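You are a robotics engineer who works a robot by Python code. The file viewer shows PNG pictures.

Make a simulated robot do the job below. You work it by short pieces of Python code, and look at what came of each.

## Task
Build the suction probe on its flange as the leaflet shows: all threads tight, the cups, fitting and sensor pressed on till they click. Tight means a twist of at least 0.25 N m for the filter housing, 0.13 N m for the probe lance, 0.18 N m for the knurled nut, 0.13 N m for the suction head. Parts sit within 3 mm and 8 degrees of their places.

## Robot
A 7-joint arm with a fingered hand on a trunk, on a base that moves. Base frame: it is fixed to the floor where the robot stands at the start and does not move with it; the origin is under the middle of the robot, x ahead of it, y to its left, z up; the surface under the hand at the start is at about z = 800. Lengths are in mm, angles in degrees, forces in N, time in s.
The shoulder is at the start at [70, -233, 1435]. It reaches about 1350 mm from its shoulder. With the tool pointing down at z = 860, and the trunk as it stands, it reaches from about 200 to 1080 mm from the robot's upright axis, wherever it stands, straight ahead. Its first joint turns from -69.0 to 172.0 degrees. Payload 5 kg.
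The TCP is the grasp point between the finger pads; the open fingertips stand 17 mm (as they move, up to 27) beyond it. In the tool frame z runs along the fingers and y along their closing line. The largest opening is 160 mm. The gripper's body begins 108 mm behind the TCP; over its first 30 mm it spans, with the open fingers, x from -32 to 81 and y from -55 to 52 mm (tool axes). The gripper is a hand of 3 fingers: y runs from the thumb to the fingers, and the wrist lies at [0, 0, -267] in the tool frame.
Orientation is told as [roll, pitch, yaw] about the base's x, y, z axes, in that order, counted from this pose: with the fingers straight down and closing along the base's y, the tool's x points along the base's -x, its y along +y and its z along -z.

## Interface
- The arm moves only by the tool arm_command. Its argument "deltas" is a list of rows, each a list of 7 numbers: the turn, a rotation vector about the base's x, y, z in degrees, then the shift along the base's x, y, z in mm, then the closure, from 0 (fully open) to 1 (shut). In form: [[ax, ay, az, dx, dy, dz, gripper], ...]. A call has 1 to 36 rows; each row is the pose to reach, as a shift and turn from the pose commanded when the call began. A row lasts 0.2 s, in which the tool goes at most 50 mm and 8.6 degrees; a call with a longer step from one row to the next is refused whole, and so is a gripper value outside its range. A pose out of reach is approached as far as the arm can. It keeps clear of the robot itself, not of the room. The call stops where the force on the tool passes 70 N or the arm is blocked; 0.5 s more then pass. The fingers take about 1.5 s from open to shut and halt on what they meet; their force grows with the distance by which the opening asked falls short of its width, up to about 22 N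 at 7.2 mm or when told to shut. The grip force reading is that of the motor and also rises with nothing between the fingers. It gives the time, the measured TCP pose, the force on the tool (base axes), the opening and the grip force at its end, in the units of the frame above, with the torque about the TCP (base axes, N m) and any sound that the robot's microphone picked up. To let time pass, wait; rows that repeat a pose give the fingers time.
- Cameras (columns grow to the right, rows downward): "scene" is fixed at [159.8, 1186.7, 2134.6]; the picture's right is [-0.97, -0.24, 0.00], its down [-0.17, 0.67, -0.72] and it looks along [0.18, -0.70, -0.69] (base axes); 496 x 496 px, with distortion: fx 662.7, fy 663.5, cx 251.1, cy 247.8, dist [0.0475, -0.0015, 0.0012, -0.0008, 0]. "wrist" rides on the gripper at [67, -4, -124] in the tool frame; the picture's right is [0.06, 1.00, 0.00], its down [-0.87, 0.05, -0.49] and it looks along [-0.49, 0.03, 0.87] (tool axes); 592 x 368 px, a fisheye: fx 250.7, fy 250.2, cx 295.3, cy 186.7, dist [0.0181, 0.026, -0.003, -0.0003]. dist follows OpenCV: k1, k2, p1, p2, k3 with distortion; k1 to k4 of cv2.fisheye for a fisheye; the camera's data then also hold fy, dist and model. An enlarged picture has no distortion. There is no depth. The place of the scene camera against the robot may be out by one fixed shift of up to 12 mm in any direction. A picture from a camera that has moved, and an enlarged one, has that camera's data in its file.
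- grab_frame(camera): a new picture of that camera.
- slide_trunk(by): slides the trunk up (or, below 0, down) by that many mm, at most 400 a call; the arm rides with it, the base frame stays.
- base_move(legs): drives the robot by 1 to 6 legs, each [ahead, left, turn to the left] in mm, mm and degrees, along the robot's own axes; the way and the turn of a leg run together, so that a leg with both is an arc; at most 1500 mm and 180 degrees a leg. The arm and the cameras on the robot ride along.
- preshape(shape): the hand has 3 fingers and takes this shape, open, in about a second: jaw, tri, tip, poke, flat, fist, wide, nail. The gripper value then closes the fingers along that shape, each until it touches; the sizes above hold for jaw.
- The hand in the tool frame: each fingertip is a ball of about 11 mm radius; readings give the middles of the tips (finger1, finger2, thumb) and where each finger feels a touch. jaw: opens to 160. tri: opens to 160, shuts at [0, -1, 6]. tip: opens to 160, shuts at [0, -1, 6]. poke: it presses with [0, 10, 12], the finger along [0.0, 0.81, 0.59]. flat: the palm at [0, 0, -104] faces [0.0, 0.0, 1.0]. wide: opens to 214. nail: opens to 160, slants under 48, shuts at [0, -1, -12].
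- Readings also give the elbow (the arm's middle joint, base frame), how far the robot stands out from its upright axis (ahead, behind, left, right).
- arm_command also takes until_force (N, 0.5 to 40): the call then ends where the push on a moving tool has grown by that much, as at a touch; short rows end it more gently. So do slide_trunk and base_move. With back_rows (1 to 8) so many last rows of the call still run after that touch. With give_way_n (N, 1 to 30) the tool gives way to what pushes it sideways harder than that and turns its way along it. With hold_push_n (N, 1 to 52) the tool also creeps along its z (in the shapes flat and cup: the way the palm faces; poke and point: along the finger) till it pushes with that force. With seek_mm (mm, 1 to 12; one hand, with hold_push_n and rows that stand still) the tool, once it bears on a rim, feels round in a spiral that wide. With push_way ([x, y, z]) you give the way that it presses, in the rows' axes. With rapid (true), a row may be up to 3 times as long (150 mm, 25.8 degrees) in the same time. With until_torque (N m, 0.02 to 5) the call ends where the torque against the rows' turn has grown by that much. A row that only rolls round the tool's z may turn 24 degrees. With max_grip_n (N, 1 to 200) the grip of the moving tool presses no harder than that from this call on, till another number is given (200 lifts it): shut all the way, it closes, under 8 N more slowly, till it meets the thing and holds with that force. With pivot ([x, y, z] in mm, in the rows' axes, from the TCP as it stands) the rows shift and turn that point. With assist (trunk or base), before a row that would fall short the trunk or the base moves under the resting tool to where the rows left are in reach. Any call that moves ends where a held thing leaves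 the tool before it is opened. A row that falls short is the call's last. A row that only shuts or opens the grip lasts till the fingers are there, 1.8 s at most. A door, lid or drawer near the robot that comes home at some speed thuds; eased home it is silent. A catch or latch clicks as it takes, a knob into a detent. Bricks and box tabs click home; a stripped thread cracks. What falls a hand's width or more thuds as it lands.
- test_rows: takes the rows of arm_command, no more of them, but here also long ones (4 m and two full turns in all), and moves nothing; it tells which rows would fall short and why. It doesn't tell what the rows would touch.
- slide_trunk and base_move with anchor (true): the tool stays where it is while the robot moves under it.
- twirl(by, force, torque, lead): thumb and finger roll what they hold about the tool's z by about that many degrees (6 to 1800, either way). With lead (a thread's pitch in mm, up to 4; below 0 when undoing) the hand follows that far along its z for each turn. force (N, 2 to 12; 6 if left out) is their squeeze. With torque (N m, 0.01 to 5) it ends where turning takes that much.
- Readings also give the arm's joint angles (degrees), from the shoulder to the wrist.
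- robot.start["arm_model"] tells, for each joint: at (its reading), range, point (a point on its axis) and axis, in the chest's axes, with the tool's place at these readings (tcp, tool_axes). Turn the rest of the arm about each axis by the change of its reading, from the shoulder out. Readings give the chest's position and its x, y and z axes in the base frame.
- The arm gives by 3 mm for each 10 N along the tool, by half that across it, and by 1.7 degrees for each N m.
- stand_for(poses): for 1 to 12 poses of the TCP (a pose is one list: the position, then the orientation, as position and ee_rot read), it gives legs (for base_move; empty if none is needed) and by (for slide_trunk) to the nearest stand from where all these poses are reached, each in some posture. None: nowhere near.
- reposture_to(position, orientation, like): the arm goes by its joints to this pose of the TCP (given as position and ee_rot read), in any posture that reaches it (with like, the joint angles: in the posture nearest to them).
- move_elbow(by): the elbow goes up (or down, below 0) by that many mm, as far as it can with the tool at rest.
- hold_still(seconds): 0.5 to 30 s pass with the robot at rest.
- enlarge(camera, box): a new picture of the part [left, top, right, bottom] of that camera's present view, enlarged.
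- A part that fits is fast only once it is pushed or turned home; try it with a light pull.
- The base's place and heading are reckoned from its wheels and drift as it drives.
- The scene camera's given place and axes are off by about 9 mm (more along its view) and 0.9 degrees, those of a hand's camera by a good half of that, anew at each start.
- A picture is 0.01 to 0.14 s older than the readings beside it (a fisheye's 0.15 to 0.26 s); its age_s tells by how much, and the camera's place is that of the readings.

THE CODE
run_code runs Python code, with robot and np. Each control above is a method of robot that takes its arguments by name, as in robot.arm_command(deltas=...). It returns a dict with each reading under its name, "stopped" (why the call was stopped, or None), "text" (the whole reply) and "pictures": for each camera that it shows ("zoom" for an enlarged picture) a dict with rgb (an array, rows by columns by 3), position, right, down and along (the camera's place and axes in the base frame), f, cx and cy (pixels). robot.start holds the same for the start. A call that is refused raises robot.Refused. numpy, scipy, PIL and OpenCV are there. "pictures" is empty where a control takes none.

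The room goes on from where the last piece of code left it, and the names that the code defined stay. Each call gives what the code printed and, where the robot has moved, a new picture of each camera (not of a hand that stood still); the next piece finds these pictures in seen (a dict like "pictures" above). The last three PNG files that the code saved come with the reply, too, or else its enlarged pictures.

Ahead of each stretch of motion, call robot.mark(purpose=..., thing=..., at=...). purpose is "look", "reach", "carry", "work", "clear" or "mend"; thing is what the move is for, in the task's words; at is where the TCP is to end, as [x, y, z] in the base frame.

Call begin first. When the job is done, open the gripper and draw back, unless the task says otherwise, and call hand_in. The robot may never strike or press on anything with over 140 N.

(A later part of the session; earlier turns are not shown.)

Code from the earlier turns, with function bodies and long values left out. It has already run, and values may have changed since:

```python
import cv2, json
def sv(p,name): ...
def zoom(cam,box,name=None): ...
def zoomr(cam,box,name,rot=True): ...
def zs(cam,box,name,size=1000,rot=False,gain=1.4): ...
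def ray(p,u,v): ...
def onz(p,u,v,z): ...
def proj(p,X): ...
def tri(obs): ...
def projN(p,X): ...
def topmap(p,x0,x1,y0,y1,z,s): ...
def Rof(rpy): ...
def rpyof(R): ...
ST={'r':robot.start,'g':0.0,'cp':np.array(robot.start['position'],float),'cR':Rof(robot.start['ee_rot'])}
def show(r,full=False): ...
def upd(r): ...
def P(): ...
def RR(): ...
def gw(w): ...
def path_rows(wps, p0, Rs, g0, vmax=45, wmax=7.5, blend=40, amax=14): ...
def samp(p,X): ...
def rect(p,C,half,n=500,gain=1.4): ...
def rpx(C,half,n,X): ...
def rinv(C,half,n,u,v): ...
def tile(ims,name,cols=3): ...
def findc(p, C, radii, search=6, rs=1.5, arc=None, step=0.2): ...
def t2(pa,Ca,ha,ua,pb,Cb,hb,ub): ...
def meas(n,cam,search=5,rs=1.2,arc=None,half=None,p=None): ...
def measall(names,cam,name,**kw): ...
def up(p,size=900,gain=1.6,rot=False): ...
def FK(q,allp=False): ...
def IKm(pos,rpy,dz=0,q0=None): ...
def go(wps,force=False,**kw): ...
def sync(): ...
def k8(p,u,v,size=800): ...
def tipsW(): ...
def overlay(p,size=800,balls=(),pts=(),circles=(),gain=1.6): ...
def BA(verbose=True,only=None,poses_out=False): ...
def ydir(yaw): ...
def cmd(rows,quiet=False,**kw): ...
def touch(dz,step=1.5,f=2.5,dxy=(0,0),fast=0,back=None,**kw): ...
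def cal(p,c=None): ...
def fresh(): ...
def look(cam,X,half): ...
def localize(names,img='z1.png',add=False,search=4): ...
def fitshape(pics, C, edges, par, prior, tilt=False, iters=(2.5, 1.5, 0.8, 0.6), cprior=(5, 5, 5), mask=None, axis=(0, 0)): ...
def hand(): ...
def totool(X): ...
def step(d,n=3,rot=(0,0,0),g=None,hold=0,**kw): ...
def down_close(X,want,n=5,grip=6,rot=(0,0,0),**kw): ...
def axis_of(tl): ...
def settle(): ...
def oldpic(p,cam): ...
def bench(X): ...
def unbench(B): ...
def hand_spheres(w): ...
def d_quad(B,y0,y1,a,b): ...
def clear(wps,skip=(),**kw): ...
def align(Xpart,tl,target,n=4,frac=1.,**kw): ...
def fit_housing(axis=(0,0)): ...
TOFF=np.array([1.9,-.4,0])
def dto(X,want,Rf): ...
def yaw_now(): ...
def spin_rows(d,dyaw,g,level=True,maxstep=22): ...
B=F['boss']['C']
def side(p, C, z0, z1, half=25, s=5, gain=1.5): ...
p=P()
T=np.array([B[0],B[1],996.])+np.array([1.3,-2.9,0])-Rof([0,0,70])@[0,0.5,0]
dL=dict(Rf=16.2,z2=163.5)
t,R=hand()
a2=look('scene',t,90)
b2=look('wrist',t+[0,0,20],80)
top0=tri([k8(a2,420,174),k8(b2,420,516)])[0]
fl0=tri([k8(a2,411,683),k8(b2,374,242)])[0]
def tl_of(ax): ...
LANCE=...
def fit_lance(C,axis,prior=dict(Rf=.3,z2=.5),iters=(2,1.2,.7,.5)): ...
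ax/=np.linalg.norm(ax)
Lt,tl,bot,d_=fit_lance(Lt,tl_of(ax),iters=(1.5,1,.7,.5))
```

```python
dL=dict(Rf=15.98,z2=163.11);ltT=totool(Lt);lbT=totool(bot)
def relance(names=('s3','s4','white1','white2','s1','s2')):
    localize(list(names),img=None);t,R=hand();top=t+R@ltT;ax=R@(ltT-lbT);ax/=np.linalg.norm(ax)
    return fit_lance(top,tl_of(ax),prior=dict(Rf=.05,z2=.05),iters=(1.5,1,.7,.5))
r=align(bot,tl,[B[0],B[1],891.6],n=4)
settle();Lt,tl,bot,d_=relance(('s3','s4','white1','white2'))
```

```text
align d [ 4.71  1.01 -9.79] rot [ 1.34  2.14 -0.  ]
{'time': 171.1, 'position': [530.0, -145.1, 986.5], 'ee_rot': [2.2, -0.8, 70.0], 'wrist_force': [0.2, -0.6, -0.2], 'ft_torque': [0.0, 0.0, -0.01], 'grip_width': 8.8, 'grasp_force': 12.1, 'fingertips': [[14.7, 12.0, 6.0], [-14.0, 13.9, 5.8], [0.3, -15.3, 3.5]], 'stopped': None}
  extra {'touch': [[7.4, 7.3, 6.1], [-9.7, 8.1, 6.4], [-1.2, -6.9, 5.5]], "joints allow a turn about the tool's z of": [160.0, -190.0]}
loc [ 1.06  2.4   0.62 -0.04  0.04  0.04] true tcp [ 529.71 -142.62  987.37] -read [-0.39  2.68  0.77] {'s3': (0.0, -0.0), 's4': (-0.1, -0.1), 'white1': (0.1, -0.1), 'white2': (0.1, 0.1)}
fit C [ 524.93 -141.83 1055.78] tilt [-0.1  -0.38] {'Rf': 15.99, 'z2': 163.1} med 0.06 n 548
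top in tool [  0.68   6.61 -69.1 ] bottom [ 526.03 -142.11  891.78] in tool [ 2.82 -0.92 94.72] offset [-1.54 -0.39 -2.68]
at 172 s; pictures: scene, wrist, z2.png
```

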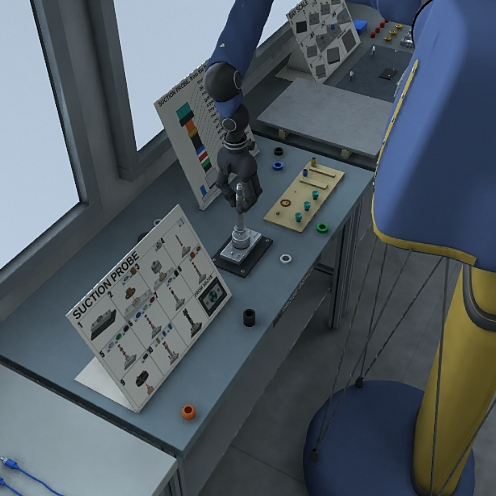

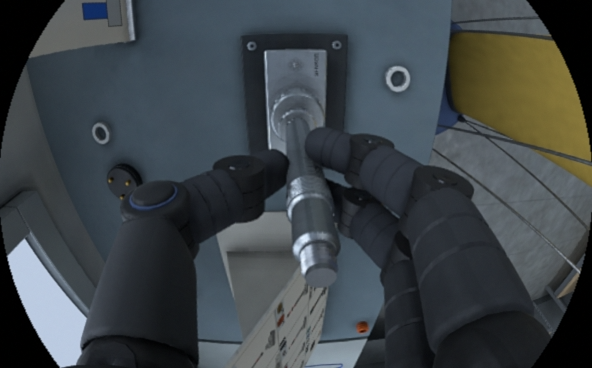

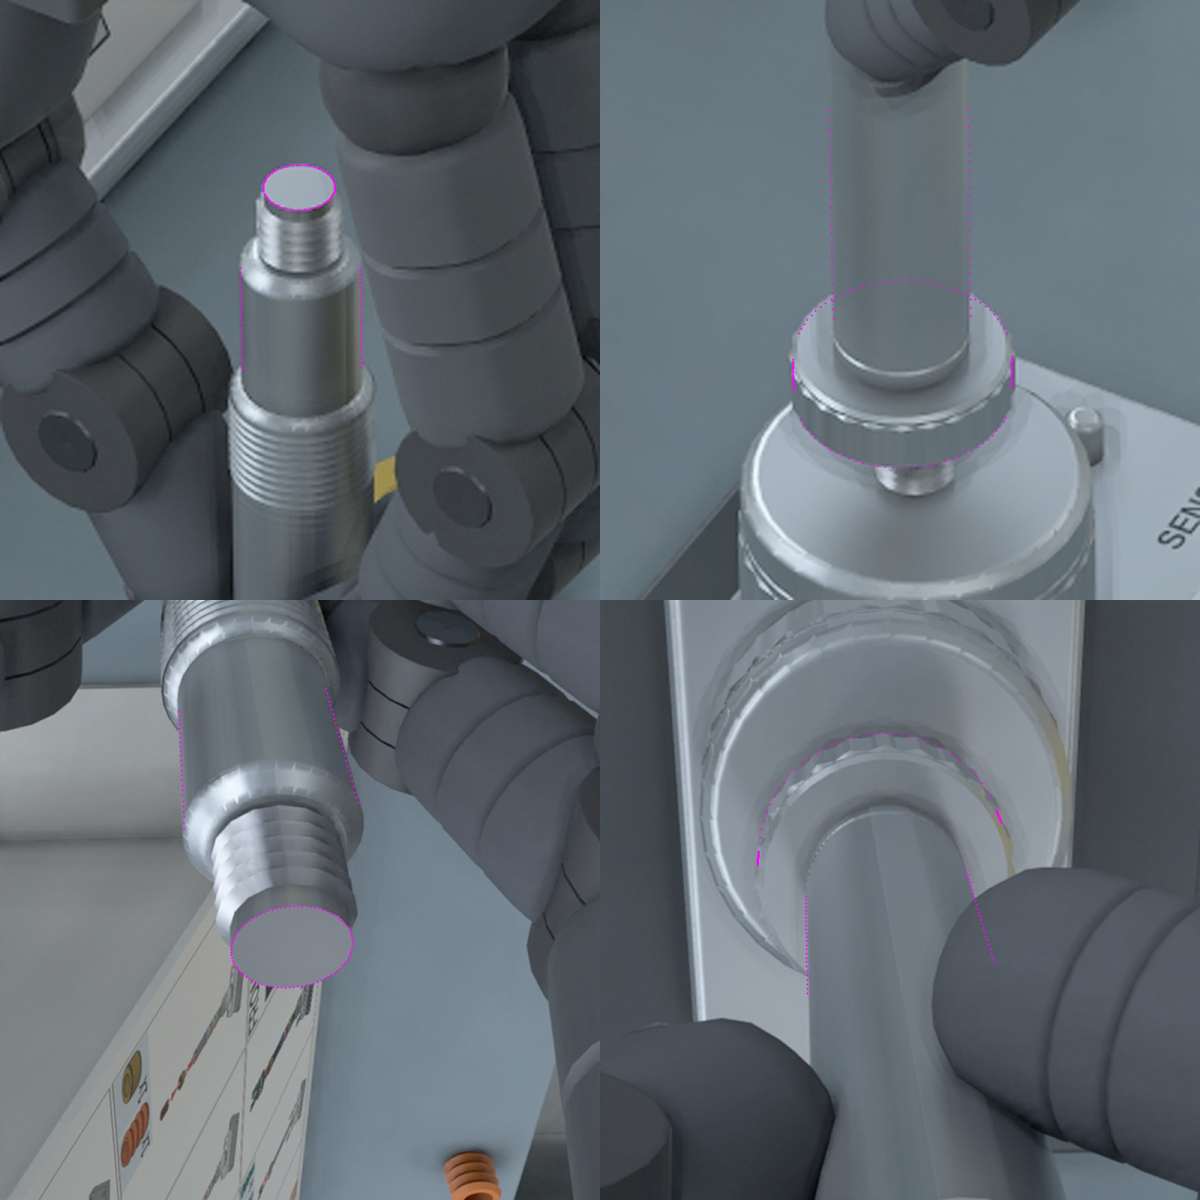

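```python
dx,dy=-1.4,-.4
rows=[[0,0,0,dx,dy,-.5,1],[0,0,0,dx,dy,-1.2,1]]+[[0,0,0,dx,dy,-z,1] for z in np.arange(2.2,15,1.)]
r=cmd(rows,until_force=3.5)
fresh();Lt,tl,bot,d_=relance(('s3','s4','white1','white2'))
```

```text
{'time': 174.2, 'position': [528.7, -144.9, 978.5], 'ee_rot': [2.7, -0.5, 70.1], 'wrist_force': [1.6, 1.4, -2.4], 'ft_torque': [0.01, 0.04, 0.0], 'grip_width': 8.2, 'grasp_force': 12.2, 'fingertips': [[14.7, 12.0, 6.0], [-14.8, 13.7, 6.9], [0.3, -15.3, 3.5]], 'stopped': "stopped in row 10: the force on the tool changed by as much as was asked; the commanded pose now lies on the row's line, as far along as the tool got"}
  extra {'touch': [[8.0, 8.7, 5.7], [-8.6, 7.8, 6.3], [-1.0, -7.5, 5.0]], "joints allow a turn about the tool's z of": [160.0, -190.0], 'stopped in row 10': "the force on the tool changed by as much as was asked; the commanded pose now lies on the row's line, as far along as the tool got"}
loc [ 2.27  1.83  1.61 -0.05  0.03  0.07] true tcp [ 527.13 -141.85  978.18] -read [-1.57  3.05 -0.32] {'s3': (0.1, -0.1), 's4': (-0.0, -0.0), 'white1': (-0.0, -0.2), 'white2': (0.1, 0.1)}
fit C [ 524.51 -142.4  1047.68] tilt [-0.13 -0.02] {'Rf': 16.0, 'z2': 163.11} med 0.04 n 540
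top in tool [  0.51   6.73 -68.73] bottom [ 524.57 -142.78  883.68] in tool [ 2.48 -1.25 95.06] offset [-0.08  0.28  5.42]
at 174 s; pictures: scene, wrist, z2.png
```

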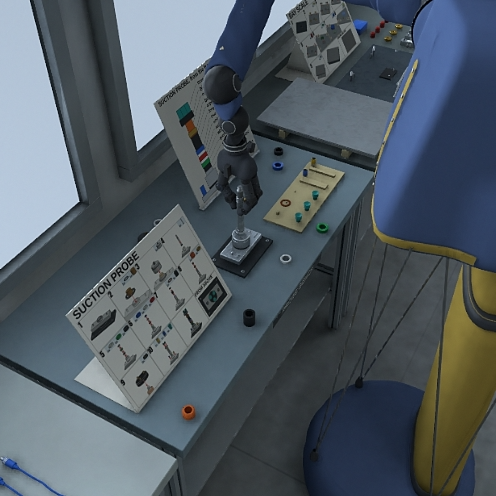

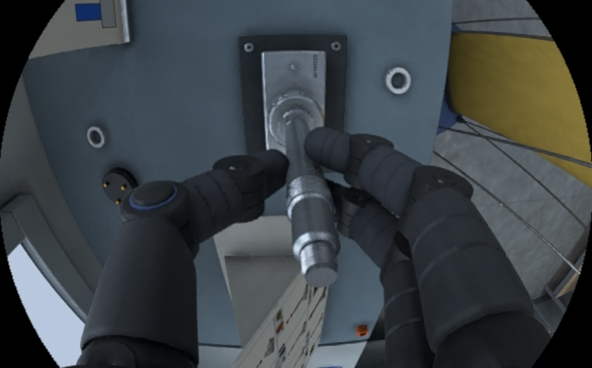

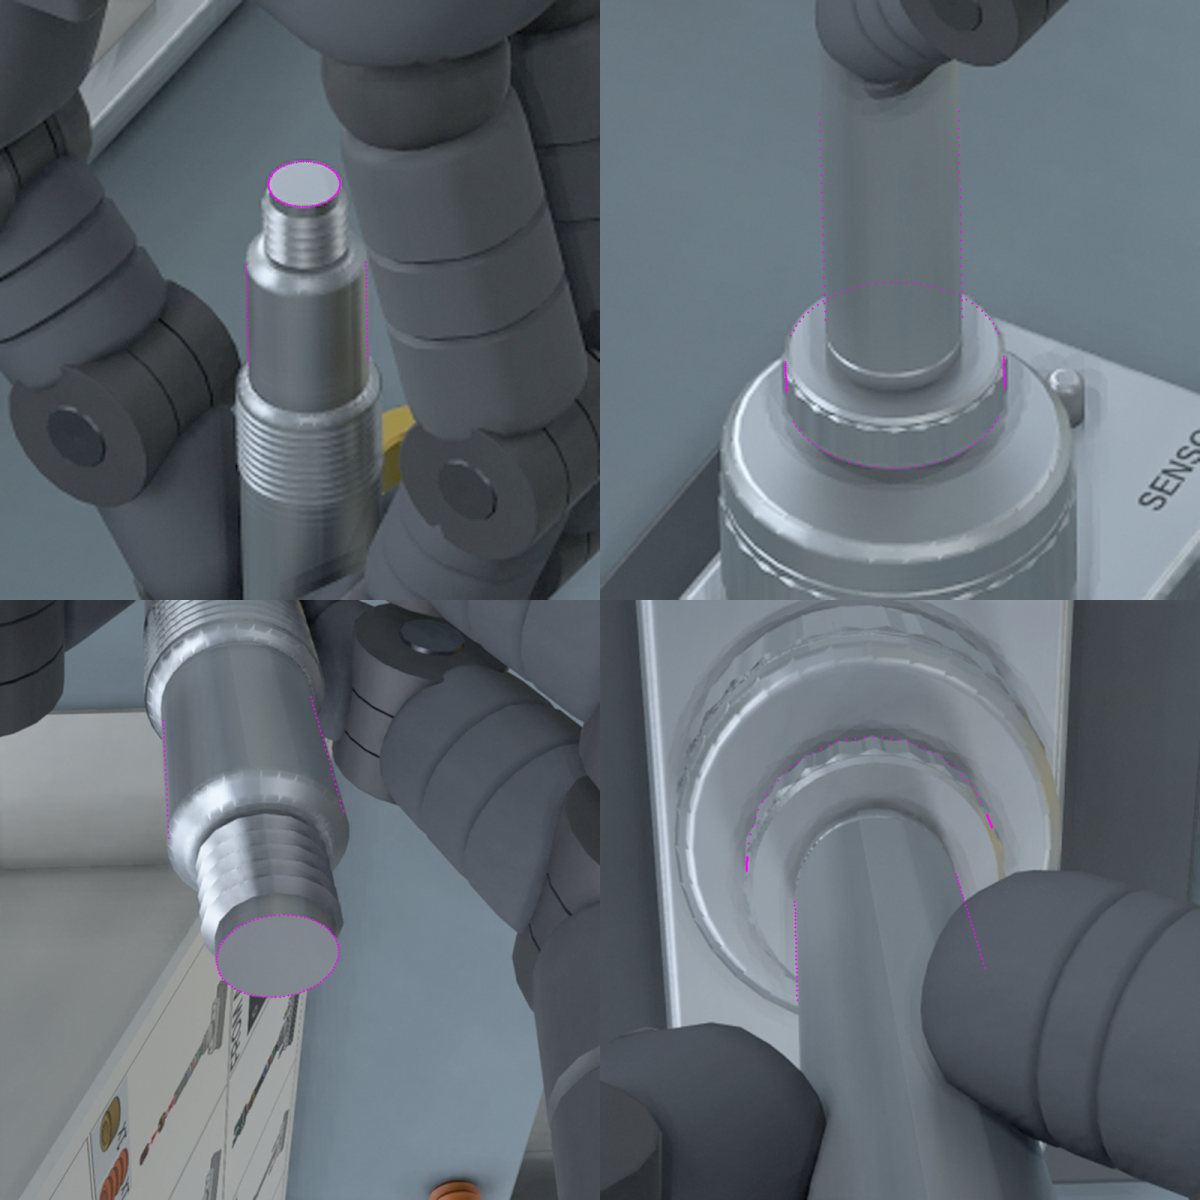

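```python
robot.mark(purpose='work',thing='probe lance',at=list(P()-[0,0,6]))
t,R=hand();piv=np.array([B[0],B[1],t[2]])-(t+R@TOFF);piv[2]=0;print(piv);z0=Lt[2]
rows=[[0,0,-8.3*i,0,0,0,1] for i in range(1,19)]
r=cmd(rows,hold_push_n=3,pivot=[float(x) for x in piv],until_torque=0.12)
settle();Lt,tl,bot,d_=relance(('s1','s2','s3','s4','white1','nut'));print('sank',z0-Lt[2])
```

```text
[-3.41  1.86  0.  ]
{'time': 178.2, 'position': [523.4, -144.1, 976.1], 'ee_rot': [2.6, -0.6, -79.2], 'wrist_force': [4.3, 0.7, -0.1], 'ft_torque': [0.03, 0.0, 0.0], 'grip_width': 9.0, 'grasp_force': 12.2, 'fingertips': [[14.7, 12.0, 6.0], [-15.1, 13.7, 6.0], [1.2, -14.6, 3.7]], 'stopped': None}
  extra {'touch': [[8.4, 8.0, 6.0], [-9.5, 9.0, 6.6], [-1.3, -5.9, 3.9]], "joints allow a turn about the tool's z of": [0.0, -340.0]}
loc [-1.07  2.43 -0.37  0.01 -0.03 -0.01] true tcp [ 522.7  -146.23  977.57] -read [-0.7  -2.13  1.47] {'s1': (-0.3, -0.1), 's2': (0.1, -0.0), 's3': (0.1, 0.4), 'white1': (-0.0, 0.1), 'nut': (0.2, -0.3)}
fit C [ 524.62 -142.47 1047.31] tilt [-0.01  0.06] {'Rf': 16.02, 'z2': 163.12} med 0.07 n 520
top in tool [  1.2    7.29 -69.91] bottom [ 524.45 -142.5   883.31] in tool [ 2.59 -0.1  93.92] offset [0.04 0.   5.79]
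sank 0.37731094625132755
at 179 s; pictures: scene, wrist, z2.png
```

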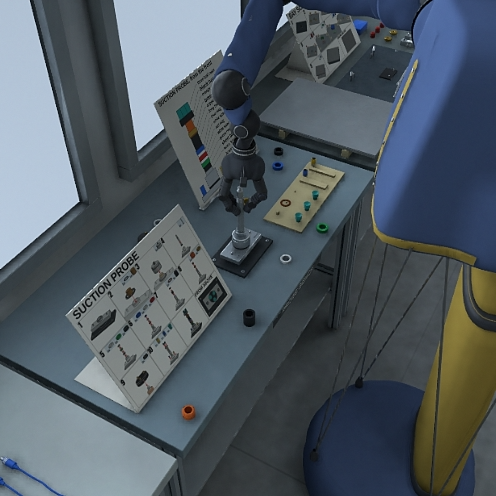

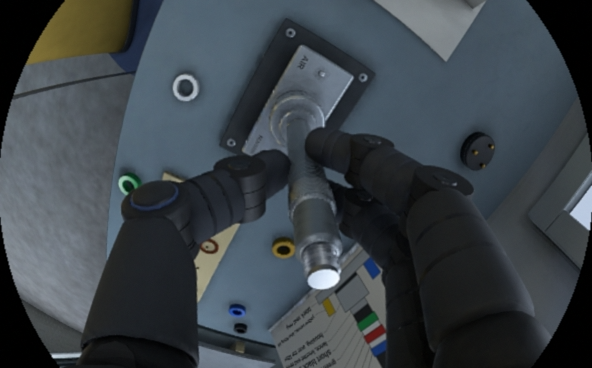

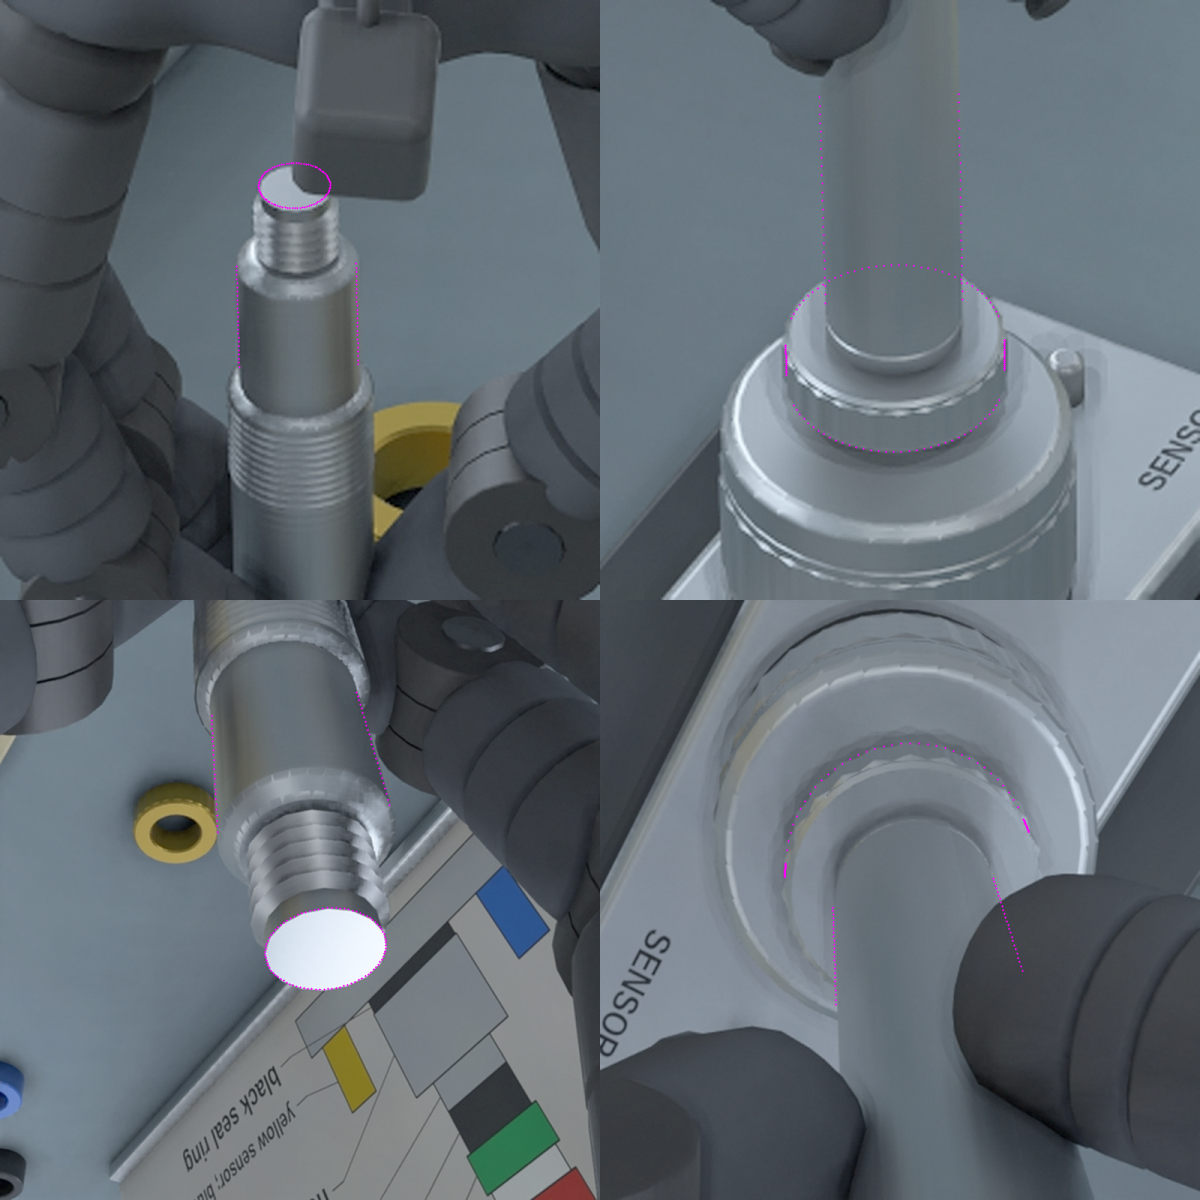

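```python
def windback(X,want,w_open,yaw_to,relax=True):
    y0=yaw_now();y0=y0+360*np.round((YAW[0]-y0)/360)
    d=dto(X,want,Rof([0,0,yaw_to]))
    if relax:
        f=np.array(ST['r'].get('mean force',ST['r']['wrist_force']));d=d+f*np.array([.15,.15,.3])
    rows=[[0,0,0,0,0,0,gw(w_open)]]+spin_rows(d,yaw_to-y0,gw(w_open))
    r=cmd(rows,quiet=True);YAW[0]=yaw_to;return r
def turn(deg,want,pitch,tq,grip,close=True,maxstep=22):
    n=int(np.ceil(deg/maxstep))+1;w=np.minimum(np.minimum(np.arange(1,n+1),np.arange(n,0,-1))/2.,1);w=np.cumsum(w)/w.sum()
    piv=RR()@(np.array([want[0],want[1],0])-TOFF);piv[2]=0
    zt=RR()[:,2]
    if close:
        r=cmd([[0,0,0,0,0,0,1.],[0,0,0,0,0,0,1.]],max_grip_n=grip,quiet=True);print('  gripped',r['mean force'] if 'mean force' in r else r['wrist_force'],r['grip_width'],r['grasp_force'],r.get('touch'))
    rows=[[0,0,-deg*s,0,0,-pitch*deg*s/360,1.] for s in w]
    y0=yaw_now()
    r=cmd(rows,pivot=[float(x) for x in piv],until_torque=tq,max_grip_n=grip,quiet=True)
    dy=(y0-yaw_now())%360
    if dy>deg+20: dy-=360
    YAW[0]-=dy
    print('  turned',round(dy),'F',r['wrist_force'],'T',r['ft_torque'],r['stopped'],r['joint angles'],[ (k,v) for k,v in r.items() if 'sound' in k or 'heard' in k]);return r
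YAW=[yaw_now()];wantL=[1.3,3.0,0]
t,R=hand();X=np.array([B[0],B[1],t[2]])
r=windback(X,wantL,24,235);show(r);print(r['joint angles'])
settle();Lt,tl,bot,d_=relance(('s1','s2','s3','s4','white1','nut','white2','head'));print(totool([B[0],B[1],hand()[0][2]-6]))
```

```text
{'time': 184.3, 'position': [524.6, -139.4, 976.3], 'ee_rot': [-0.1, -0.3, -125.0], 'wrist_force': [-0.4, 0.9, 0.3], 'ft_torque': [-0.02, -0.01, -0.02], 'grip_width': 25.0, 'grasp_force': 0.0, 'fingertips': [[14.6, 23.6, 5.6], [-15.0, 23.5, 6.3], [-0.5, -24.0, 4.9]], 'stopped': None}
  extra {"joints allow a turn about the tool's z of": [320.0, -30.0]}
[93.6, 32.6, -124.0, 127.0, -62.0, -16.0, -145.6]
loc [-3.    1.88  0.34  0.01  0.02 -0.05] true tcp [ 521.24 -139.17  976.84] -read [-3.46  0.03  0.64] {'s1': (0.5, -0.3), 's2': (0.0, 0.2), 's3': (-0.2, 0.1), 'white2': (0.4, -0.3), 'head': (-1.8, 0.3)}
fit C [ 524.96 -143.09 1046.22] tilt [0.47 1.27] {'Rf': 16.0, 'z2': 163.12} med 0.13 n 439
top in tool [  1.16   4.96 -69.1 ] bottom [ 521.34 -141.74  882.27] in tool [ 0.93  1.7  94.87] offset [ 3.16 -0.76  6.83]
[1.71 4.46 5.98]
at 185 s; pictures: scene, wrist, z2.png
```

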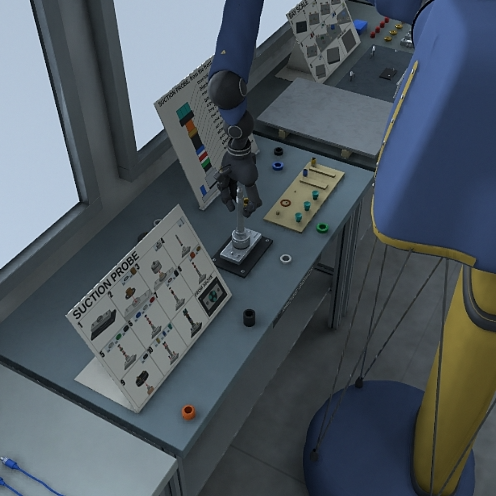

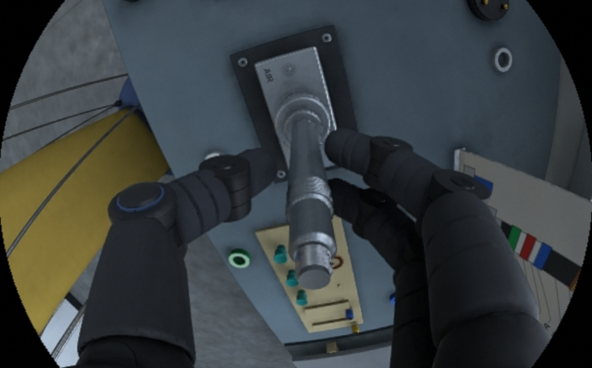

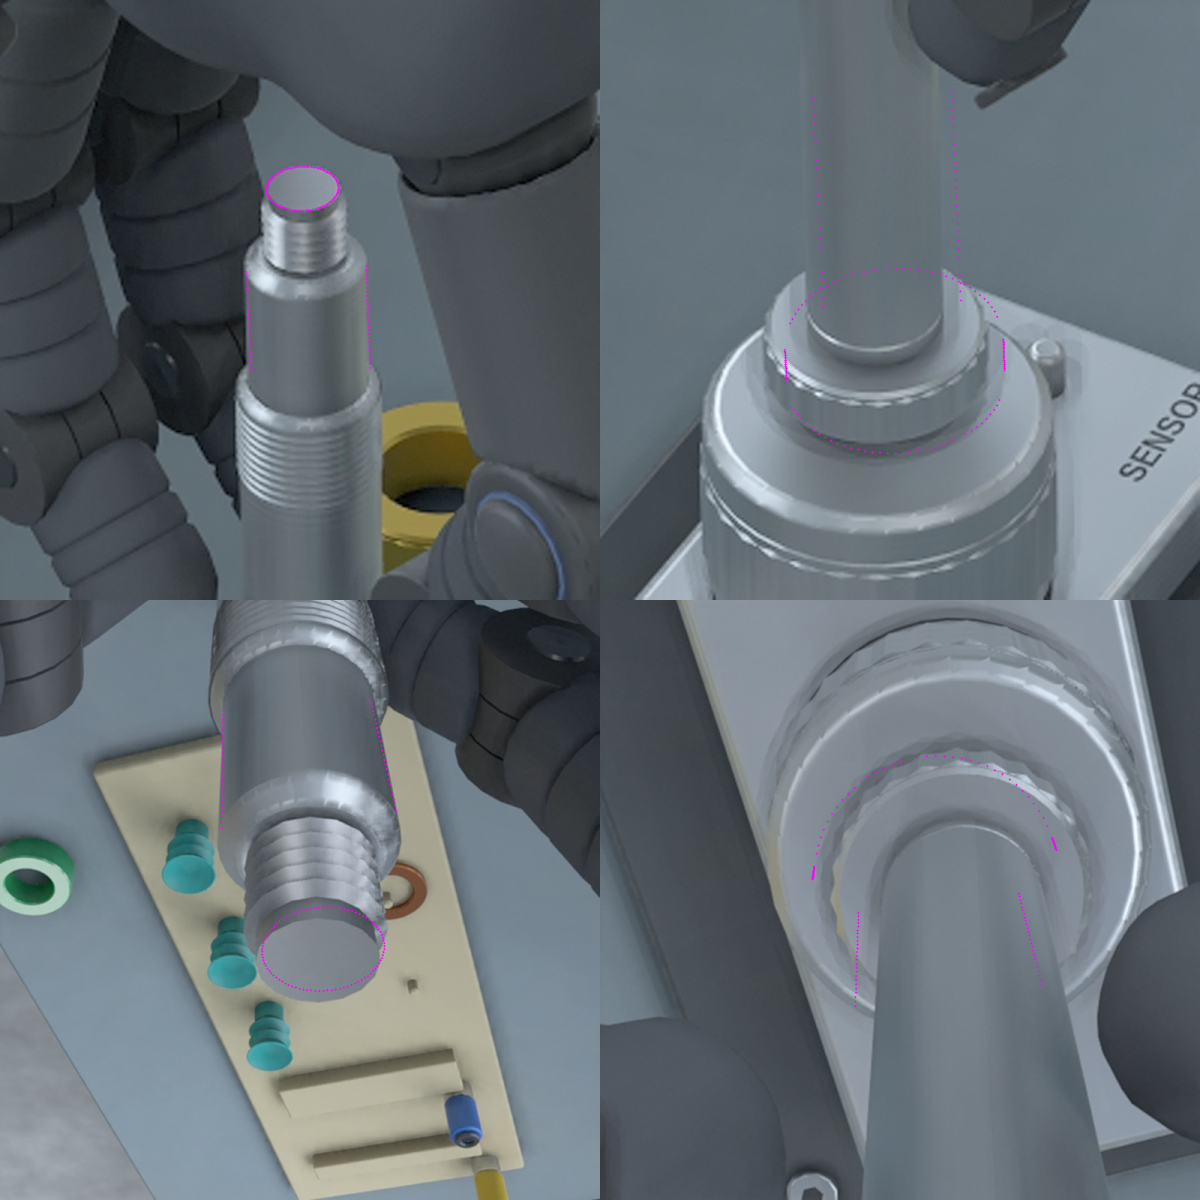

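```python
AX=np.array([524.52,-142.5])
def height(z,R,side='all',half=25,show_=None,it=(2,1,.6,.4),arc=0):
    C=np.r_[AX,z];a=look('scene',C,max(half,R*1.5))
    import io,contextlib
    with contextlib.redirect_stdout(io.StringIO()):
        c,_,d,vs=fitshape([a],C,[(lambda d:d['R'],lambda d:0,side,arc)],dict(R=R),dict(R=.15),cprior=(.05,.05,5),iters=it)
    if show_: tile(vs,show_)
    return round(float(c[2]),2)
z0=height(1047.3,4.95);print(z0)
def turn(deg,want,pitch,tq,grip,close=True,maxstep=22,shift=(0,0,0)):
    n=int(np.ceil(deg/maxstep))+1;w=np.minimum(np.minimum(np.arange(1,n+1),np.arange(n,0,-1))/2.,1);w=np.cumsum(w)/w.sum()
    if close:
        s_=list(shift);pre=[[0,0,0,*s_,ST['g']]] if np.any(shift) else []
        r=cmd(pre+[[0,0,0,*s_,1.],[0,0,0,*s_,1.]],max_grip_n=grip,quiet=True);print('  gripped',r.get('mean force',r['wrist_force']),r['grip_width'],r['grasp_force'],r.get('touch'))
    piv=RR()@(np.array([want[0],want[1],0])-TOFF);piv[2]=0
    rows=[[0,0,-deg*s,0,0,-pitch*deg*s/360,1.] for s in w]
    y0=yaw_now()
    r=cmd(rows,pivot=[float(x) for x in piv],until_torque=tq,max_grip_n=grip,quiet=True)
    dy=(y0-yaw_now())%360
    if dy>deg+20: dy-=360
    YAW[0]-=dy
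    print('  turned',round(dy),'F',r['wrist_force'],'T',r['ft_torque'],r['stopped'],r['joint angles'],[ (k,v) for k,v in r.items() if 'sound' in k or 'heard' in k]);return r
sh=hand()[1]@np.array([.4,1.4,0])
r=turn(305,wantL,1.5,0.1,8,shift=sh);print(r['text'])
settle();os_=localize(['s1','s2','s3','white1','nut'],img=None);z1=height(z0-1.2,4.95,show_='z2.png');print(z1,z0-z1)
```

```text
1046.82
  gripped [0.28, -0.39, 0.01] 9.5 5.5 [[6.8, 7.7, 5.2], [-8.9, 8.6, 7.0], [-1.1, -6.3, 4.3]]
  turned 305 F [-2.4, 0.5, 0.1] T [0.02, 0.04, 0.03] None [84.5, 36.9, -112.2, 126.2, -71.7, -18.5, 157.4] []
time: 190.0
position: [523.9, -144.6, 974.2]
ee_rot: [0.0, 0.0, -70.0]
wrist_force: [-2.4, 0.5, 0.1]
ft_torque: [0.02, 0.04, 0.03]
grip_width: 6.9
grasp_force: 8.1
shape: tip
fingertips: [[15.4, 12.0, 6.0], [-15.1, 13.3, 6.9], [0.0, -17.0, 6.2]]
touch: [[7.7, 6.7, 5.8], [-8.5, 8.0, 7.7], [-0.1, -7.6, 5.2]]
joint angles: [84.5, 36.9, -112.2, 126.2, -71.7, -18.5, 157.4]
elbow: [537.9, -541.6, 1472.6]
joints allow a turn about the tool's z of: [10.0, -330.0]
trunk travel left (down, up): [-922.0, 18.0]
robot x, y, heading: [-2.9, -5.0, -0.1]
stands out: [633.0, 280.0, 280.0, 639.0]
chest position: [5.2, -5.1, 1531.8]
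chest axes: [[1.0, -0.0001, -0.0041], [0.0001, 1.0, 0.0034], [0.0041, -0.0034, 1.0]]
loc [-2.54 -0.15  0.12 -0.05 -0.07  0.03] true tcp [ 521.34 -145.8   974.18] -read [-2.46 -1.1  -0.12] {'s1': (0.1, 0.0), 's2': (-0.0, 0.1), 's3': (-0.1, -0.3), 'white1': (-0.1, -0.0), 'nut': (0.3, 0.5)}
1045.42 1.3999999999998636
at 191 s; pictures: scene, wrist, z2.png
```

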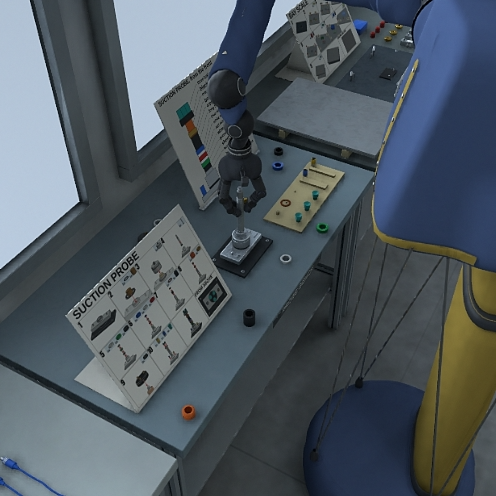

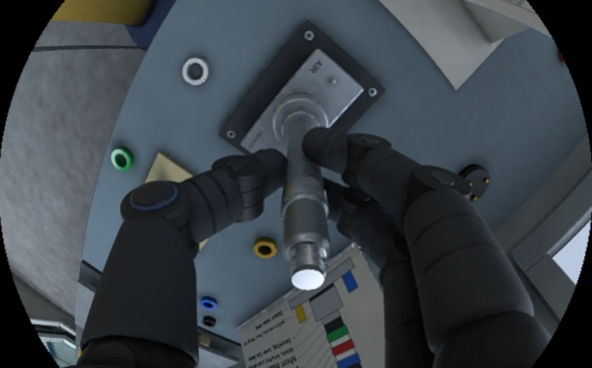

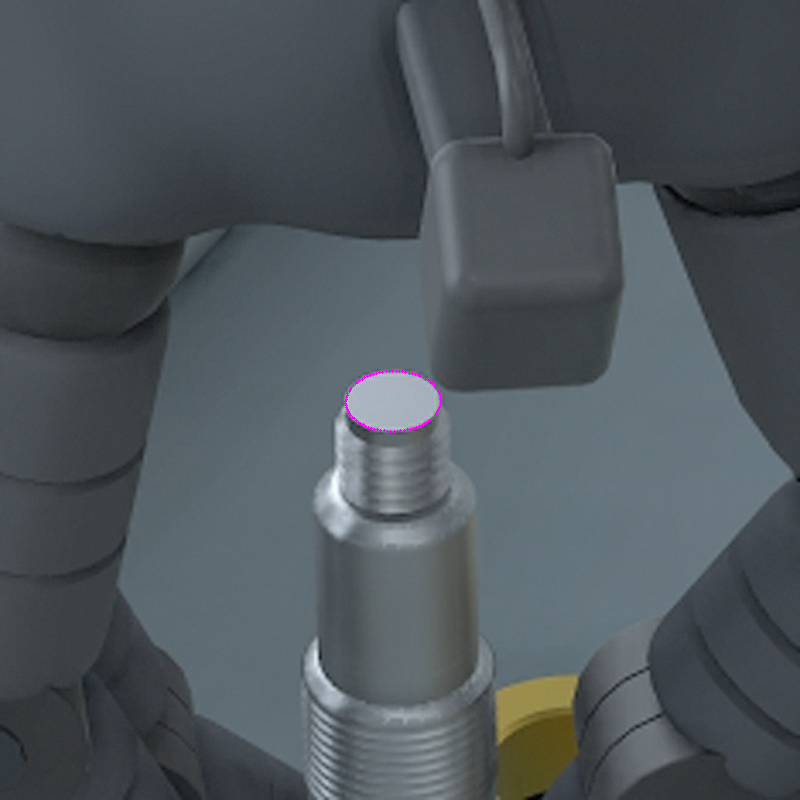

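```python
def back(deg,want,w_open,maxstep=23,dz=0):
    n=int(np.ceil(deg/maxstep))+1;w=np.minimum(np.minimum(np.arange(1,n+1),np.arange(n,0,-1))/2.,1);w=np.cumsum(w)/w.sum()
    piv=RR()@(np.array([want[0],want[1],0])-TOFF);piv[2]=0;g=gw(w_open)
    rows=[[0,0,0,0,0,0,g]]+[[0,0,deg*s,0,0,dz*s,g] for s in w]
    r=cmd(rows,pivot=[float(x) for x in piv],quiet=True);YAW[0]+=deg
    if r['stopped'] or any('reach' in k for k in r): show(r);raise RuntimeError('back stopped')
    return r
for k in range(2):
    back(235-YAW[0],wantL,22)
    r=turn(305,wantL,1.75,0.1,8)
    fresh();z2=height(z1-1.45,4.95,show_='z2.png');print(z2,z1-z2);z1=z2
    if r['stopped']: break
```

```text
gripped [0.18, -0.27, -0.14] 11.1 3.5 [[7.2, 7.2, 7.3], None, None]
  turned 305 F [-2.2, 2.6, 1.3] T [0.03, -0.01, 0.01] None [84.8, 36.7, -113.0, 126.2, -70.9, -18.7, 157.6] []
1044.05 1.3700000000001182
  gripped [0.15, 0.09, 0.3] 9.5 5.1 [[7.6, 7.6, 6.6], [-8.2, 10.3, 5.8], [-0.5, -7.4, 3.3]]
  turned 305 F [-1.0, 1.8, 0.4] T [-0.01, -0.03, 0.03] None [85.3, 36.4, -114.1, 125.9, -70.1, -18.5, 157.4] []
1042.56 1.490000000000009
at 210 s; pictures: scene, wrist, z2.png
```

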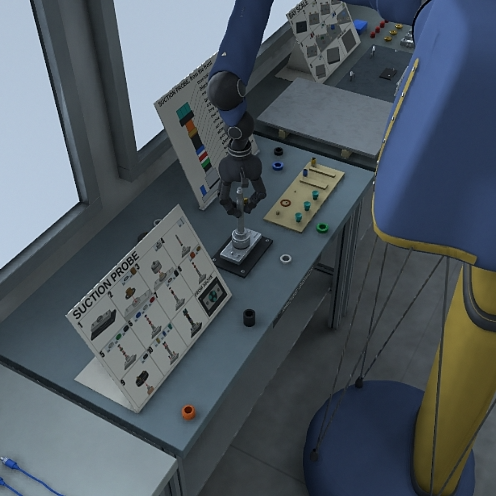

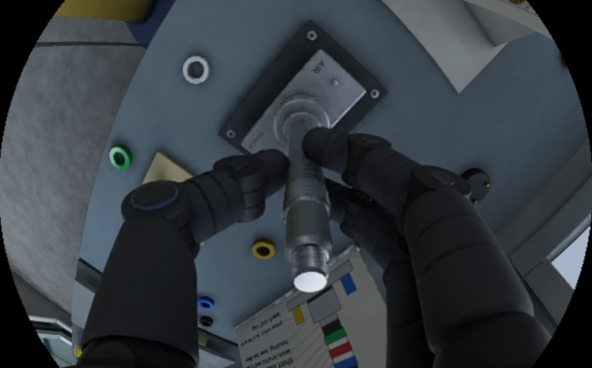

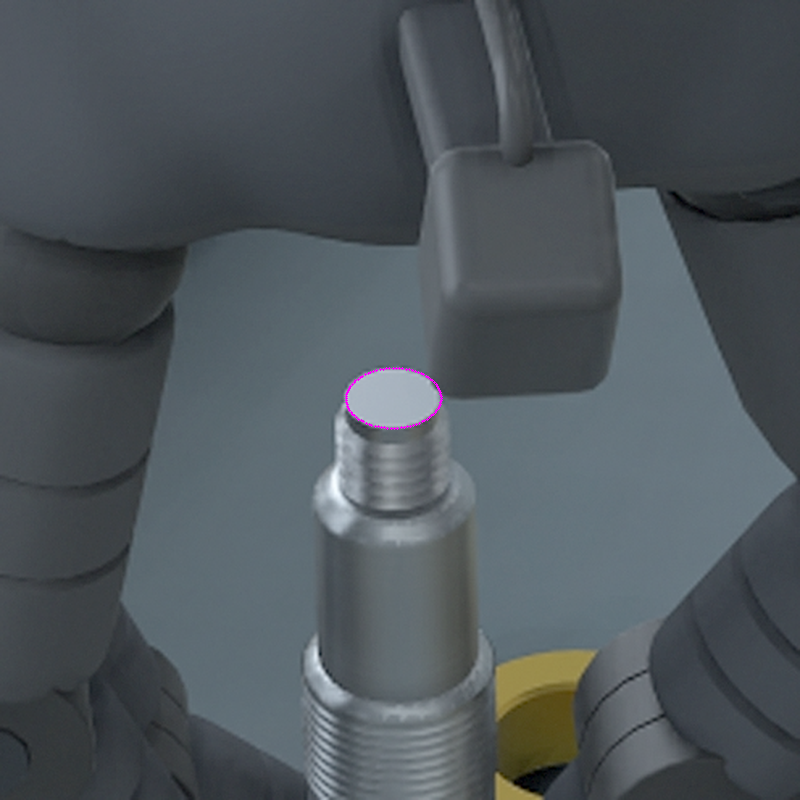

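```python
def tighten(angles,want,pitch,tq,grip=22,close=True):
    if close:
        r=cmd([[0,0,0,0,0,0,1.]]*3,max_grip_n=grip,quiet=True);print('  gripped',r.get('mean force'),r['ft_torque'],r['grip_width'],r['grasp_force'],r.get('touch'))
    piv=RR()@(np.array([want[0],want[1],0])-TOFF);piv[2]=0;y0=yaw_now()
    rows=[[0,0,-a,0,0,-pitch*a/360,1.] for a in angles]
    r=cmd(rows,pivot=[float(x) for x in piv],until_torque=tq,max_grip_n=grip,quiet=True)
    dy=(y0-yaw_now())%360
    if dy>max(angles)+20: dy-=360
    YAW[0]-=dy;print('  turned',round(dy,1));print(r['text']);return r
back(235-YAW[0],wantL,22)
ang=np.cumsum([10,20,20,20,15,10]+[6]*30)
r=tighten(ang,wantL,1.75,0.2)
fresh();z2=height(z1-.7,4.95,show_='z2.png');print(z2,z1-z2)
```

```text
gripped [-0.03, 0.07, 0.11] [-0.02, -0.04, 0.0] 8.1 15.4 [[8.1, 8.3, 5.8], [-8.7, 9.8, 5.6], [-1.4, -6.5, 3.4]]
  turned 275.0
time: 223.3
position: [523.5, -146.5, 969.7]
ee_rot: [-0.2, 0.0, -40.4]
wrist_force: [-4.7, -2.4, 3.2]
ft_torque: [-0.01, 0.03, 0.05]
grip_width: 7.6
grasp_force: 21.6
shape: tip
fingertips: [[15.1, 9.7, 5.1], [-15.3, 14.5, 5.5], [0.6, -15.5, 3.3]]
touch: [[8.2, 7.7, 5.0], [-9.0, 11.8, 5.7], [-1.6, -5.9, 3.3]]
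joint angles: [82.6, 37.2, -111.2, 125.4, -72.4, -19.5, 126.9]
elbow: [532.8, -540.3, 1465.3]
joints allow a turn about the tool's z of: [40.0, -300.0]
trunk travel left (down, up): [-928.0, 12.0]
robot x, y, heading: [-2.9, -5.0, -0.1]
stands out: [629.0, 280.0, 280.0, 642.0]
chest position: [4.6, -6.8, 1538.3]
chest axes: [[1.0, 0.0, -0.0036], [0.0, 1.0, 0.004], [0.0036, -0.004, 1.0]]
1041.14 1.4199999999998454
at 223 s; pictures: scene, wrist, z2.png
```

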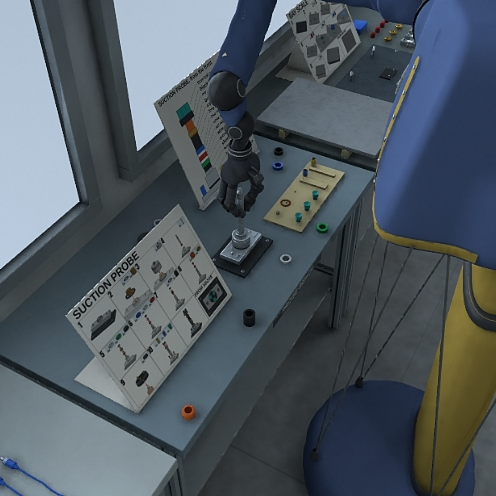

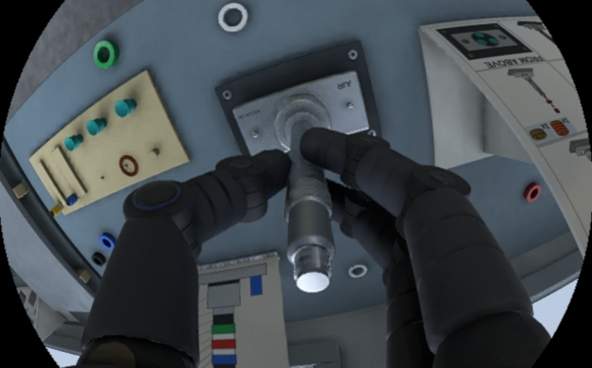

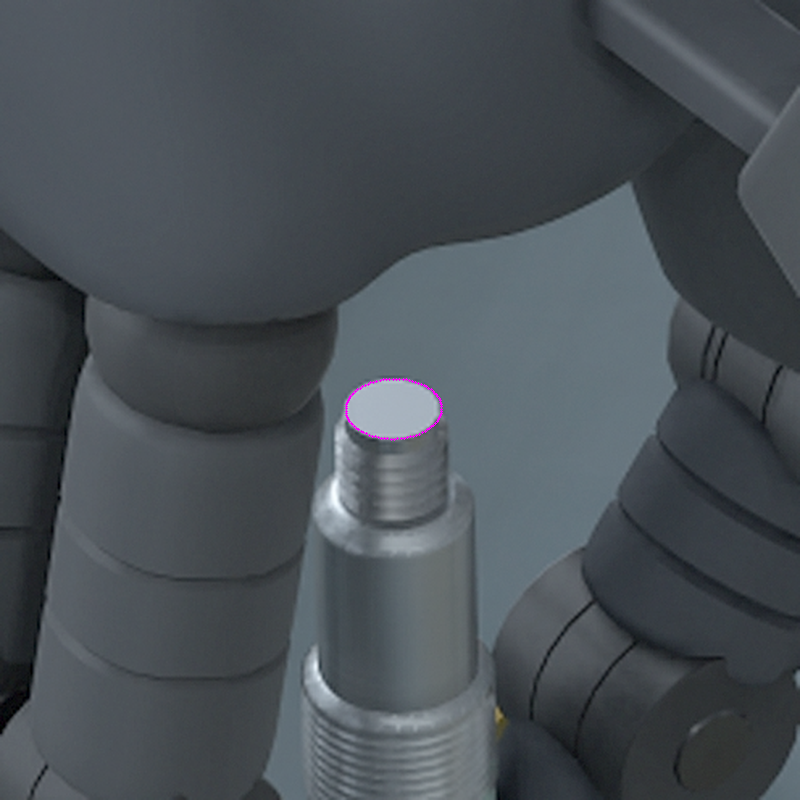

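```python
z1=z2
r=tighten(np.arange(3,37,3.),wantL,1.75,0.16,close=False)
fresh();z2=height(z1-.1,4.95);print(z2,z1-z2)
a2=look('scene',np.r_[AX,880],30);tile([up(a2,800)],'z2.png')
```

```text
turned 36.3
time: 226.0
position: [522.7, -142.2, 970.1]
ee_rot: [-0.1, 0.0, -76.7]
wrist_force: [-4.6, -0.6, 0.7]
ft_torque: [0.0, 0.03, 0.03]
grip_width: 7.6
grasp_force: 22.1
shape: tip
fingertips: [[15.1, 9.7, 5.1], [-15.3, 14.5, 5.5], [0.6, -15.5, 3.3]]
touch: [[7.0, 9.3, 5.3], [-9.6, 10.7, 5.9], [-1.8, -6.3, 4.6]]
joint angles: [84.2, 36.5, -113.1, 125.8, -70.8, -19.2, 163.6]
elbow: [540.3, -540.1, 1475.9]
joints allow a turn about the tool's z of: [10.0, -340.0]
trunk travel left (down, up): [-928.0, 12.0]
robot x, y, heading: [-2.9, -5.0, -0.1]
stands out: [634.0, 280.0, 280.0, 637.0]
chest position: [5.8, -5.2, 1537.4]
chest axes: [[1.0, 0.0001, -0.0036], [-0.0001, 1.0, 0.0038], [0.0036, -0.0038, 1.0]]
1041.1 0.040000000000190994
at 226 s; pictures: scene, wrist, z2.png
```

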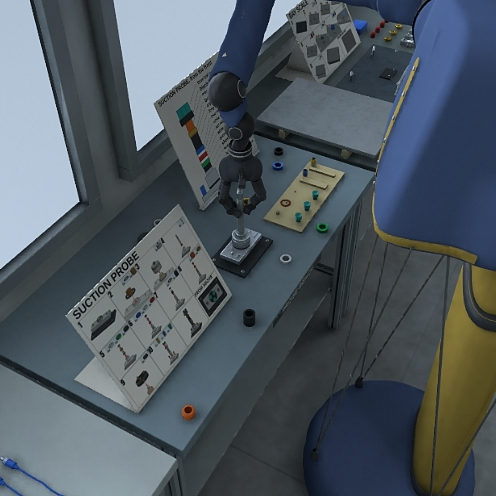

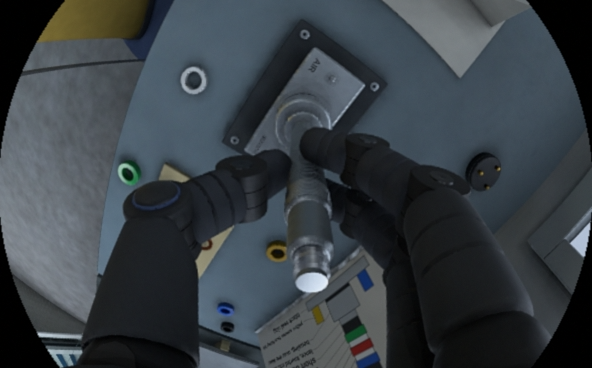

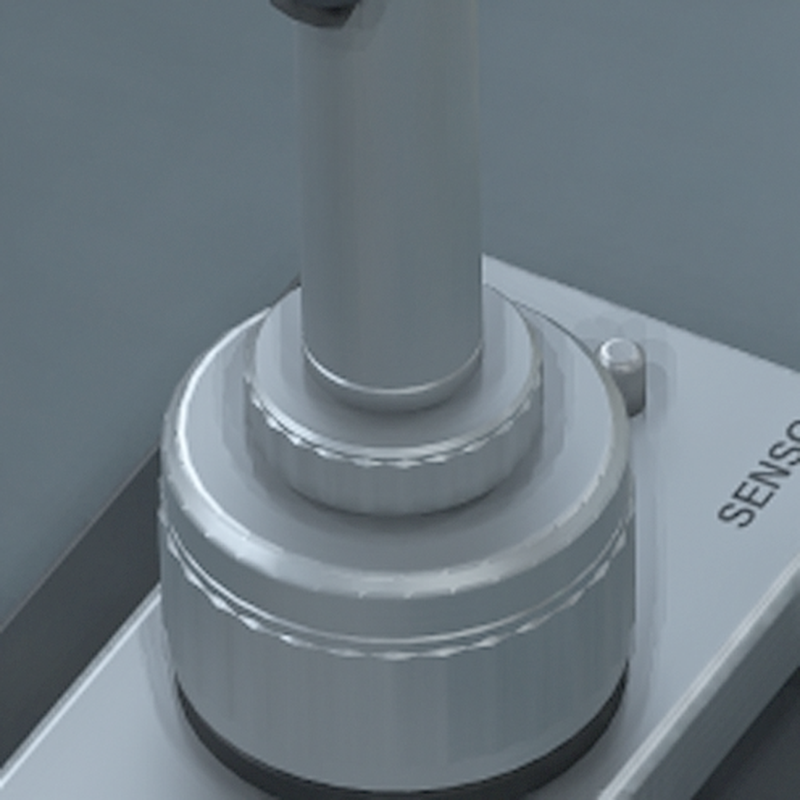

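```python
z1=z2
back(150,wantL,20,dz=1)
r=tighten(np.arange(4,145,4.),wantL,1.75,0.2)
fresh();z2=height(z1-.2,4.95);print(z2,z1-z2)
a2=look('scene',np.r_[AX,880],30);tile([up(a2,800)],'z2.png')
```

```text
gripped [-0.18, -0.31, 0.11] [0.02, 0.01, 0.0] 9.0 21.8 [[8.0, 8.1, 5.0], [-9.2, 9.1, 5.3], [-0.5, -6.9, 3.7]]
  turned 94.5
time: 237.4
position: [525.2, -147.1, 968.9]
ee_rot: [-0.1, 0.2, -20.8]
wrist_force: [-0.3, -2.4, 0.8]
ft_torque: [0.01, -0.02, 0.19]
grip_width: 8.5
grasp_force: 21.6
shape: tip
fingertips: [[14.5, 10.3, 5.8], [-15.5, 13.5, 5.9], [0.3, -15.4, 3.7]]
touch: [[7.9, 7.6, 4.9], [-9.2, 8.3, 6.3], [-0.4, -5.5, 3.9]]
joint angles: [88.8, 36.4, -115.8, 127.4, -69.2, -16.5, 109.0]
elbow: [542.1, -539.8, 1484.9]
joints allow a turn about the tool's z of: [60.0, -280.0]
trunk travel left (down, up): [-903.0, 37.0]
robot x, y, heading: [-2.9, -5.0, -0.1]
stands out: [637.0, 280.0, 280.0, 638.0]
chest position: [7.2, -6.4, 1513.1]
chest axes: [[1.0, 0.0001, -0.0042], [-0.0001, 1.0, 0.0038], [0.0042, -0.0038, 1.0]]
stopped in row 25: the torque grew by the amount asked; the commanded pose is now the measured one
1040.84 0.2599999999999909
at 237 s; pictures: scene, wrist, z2.png
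```

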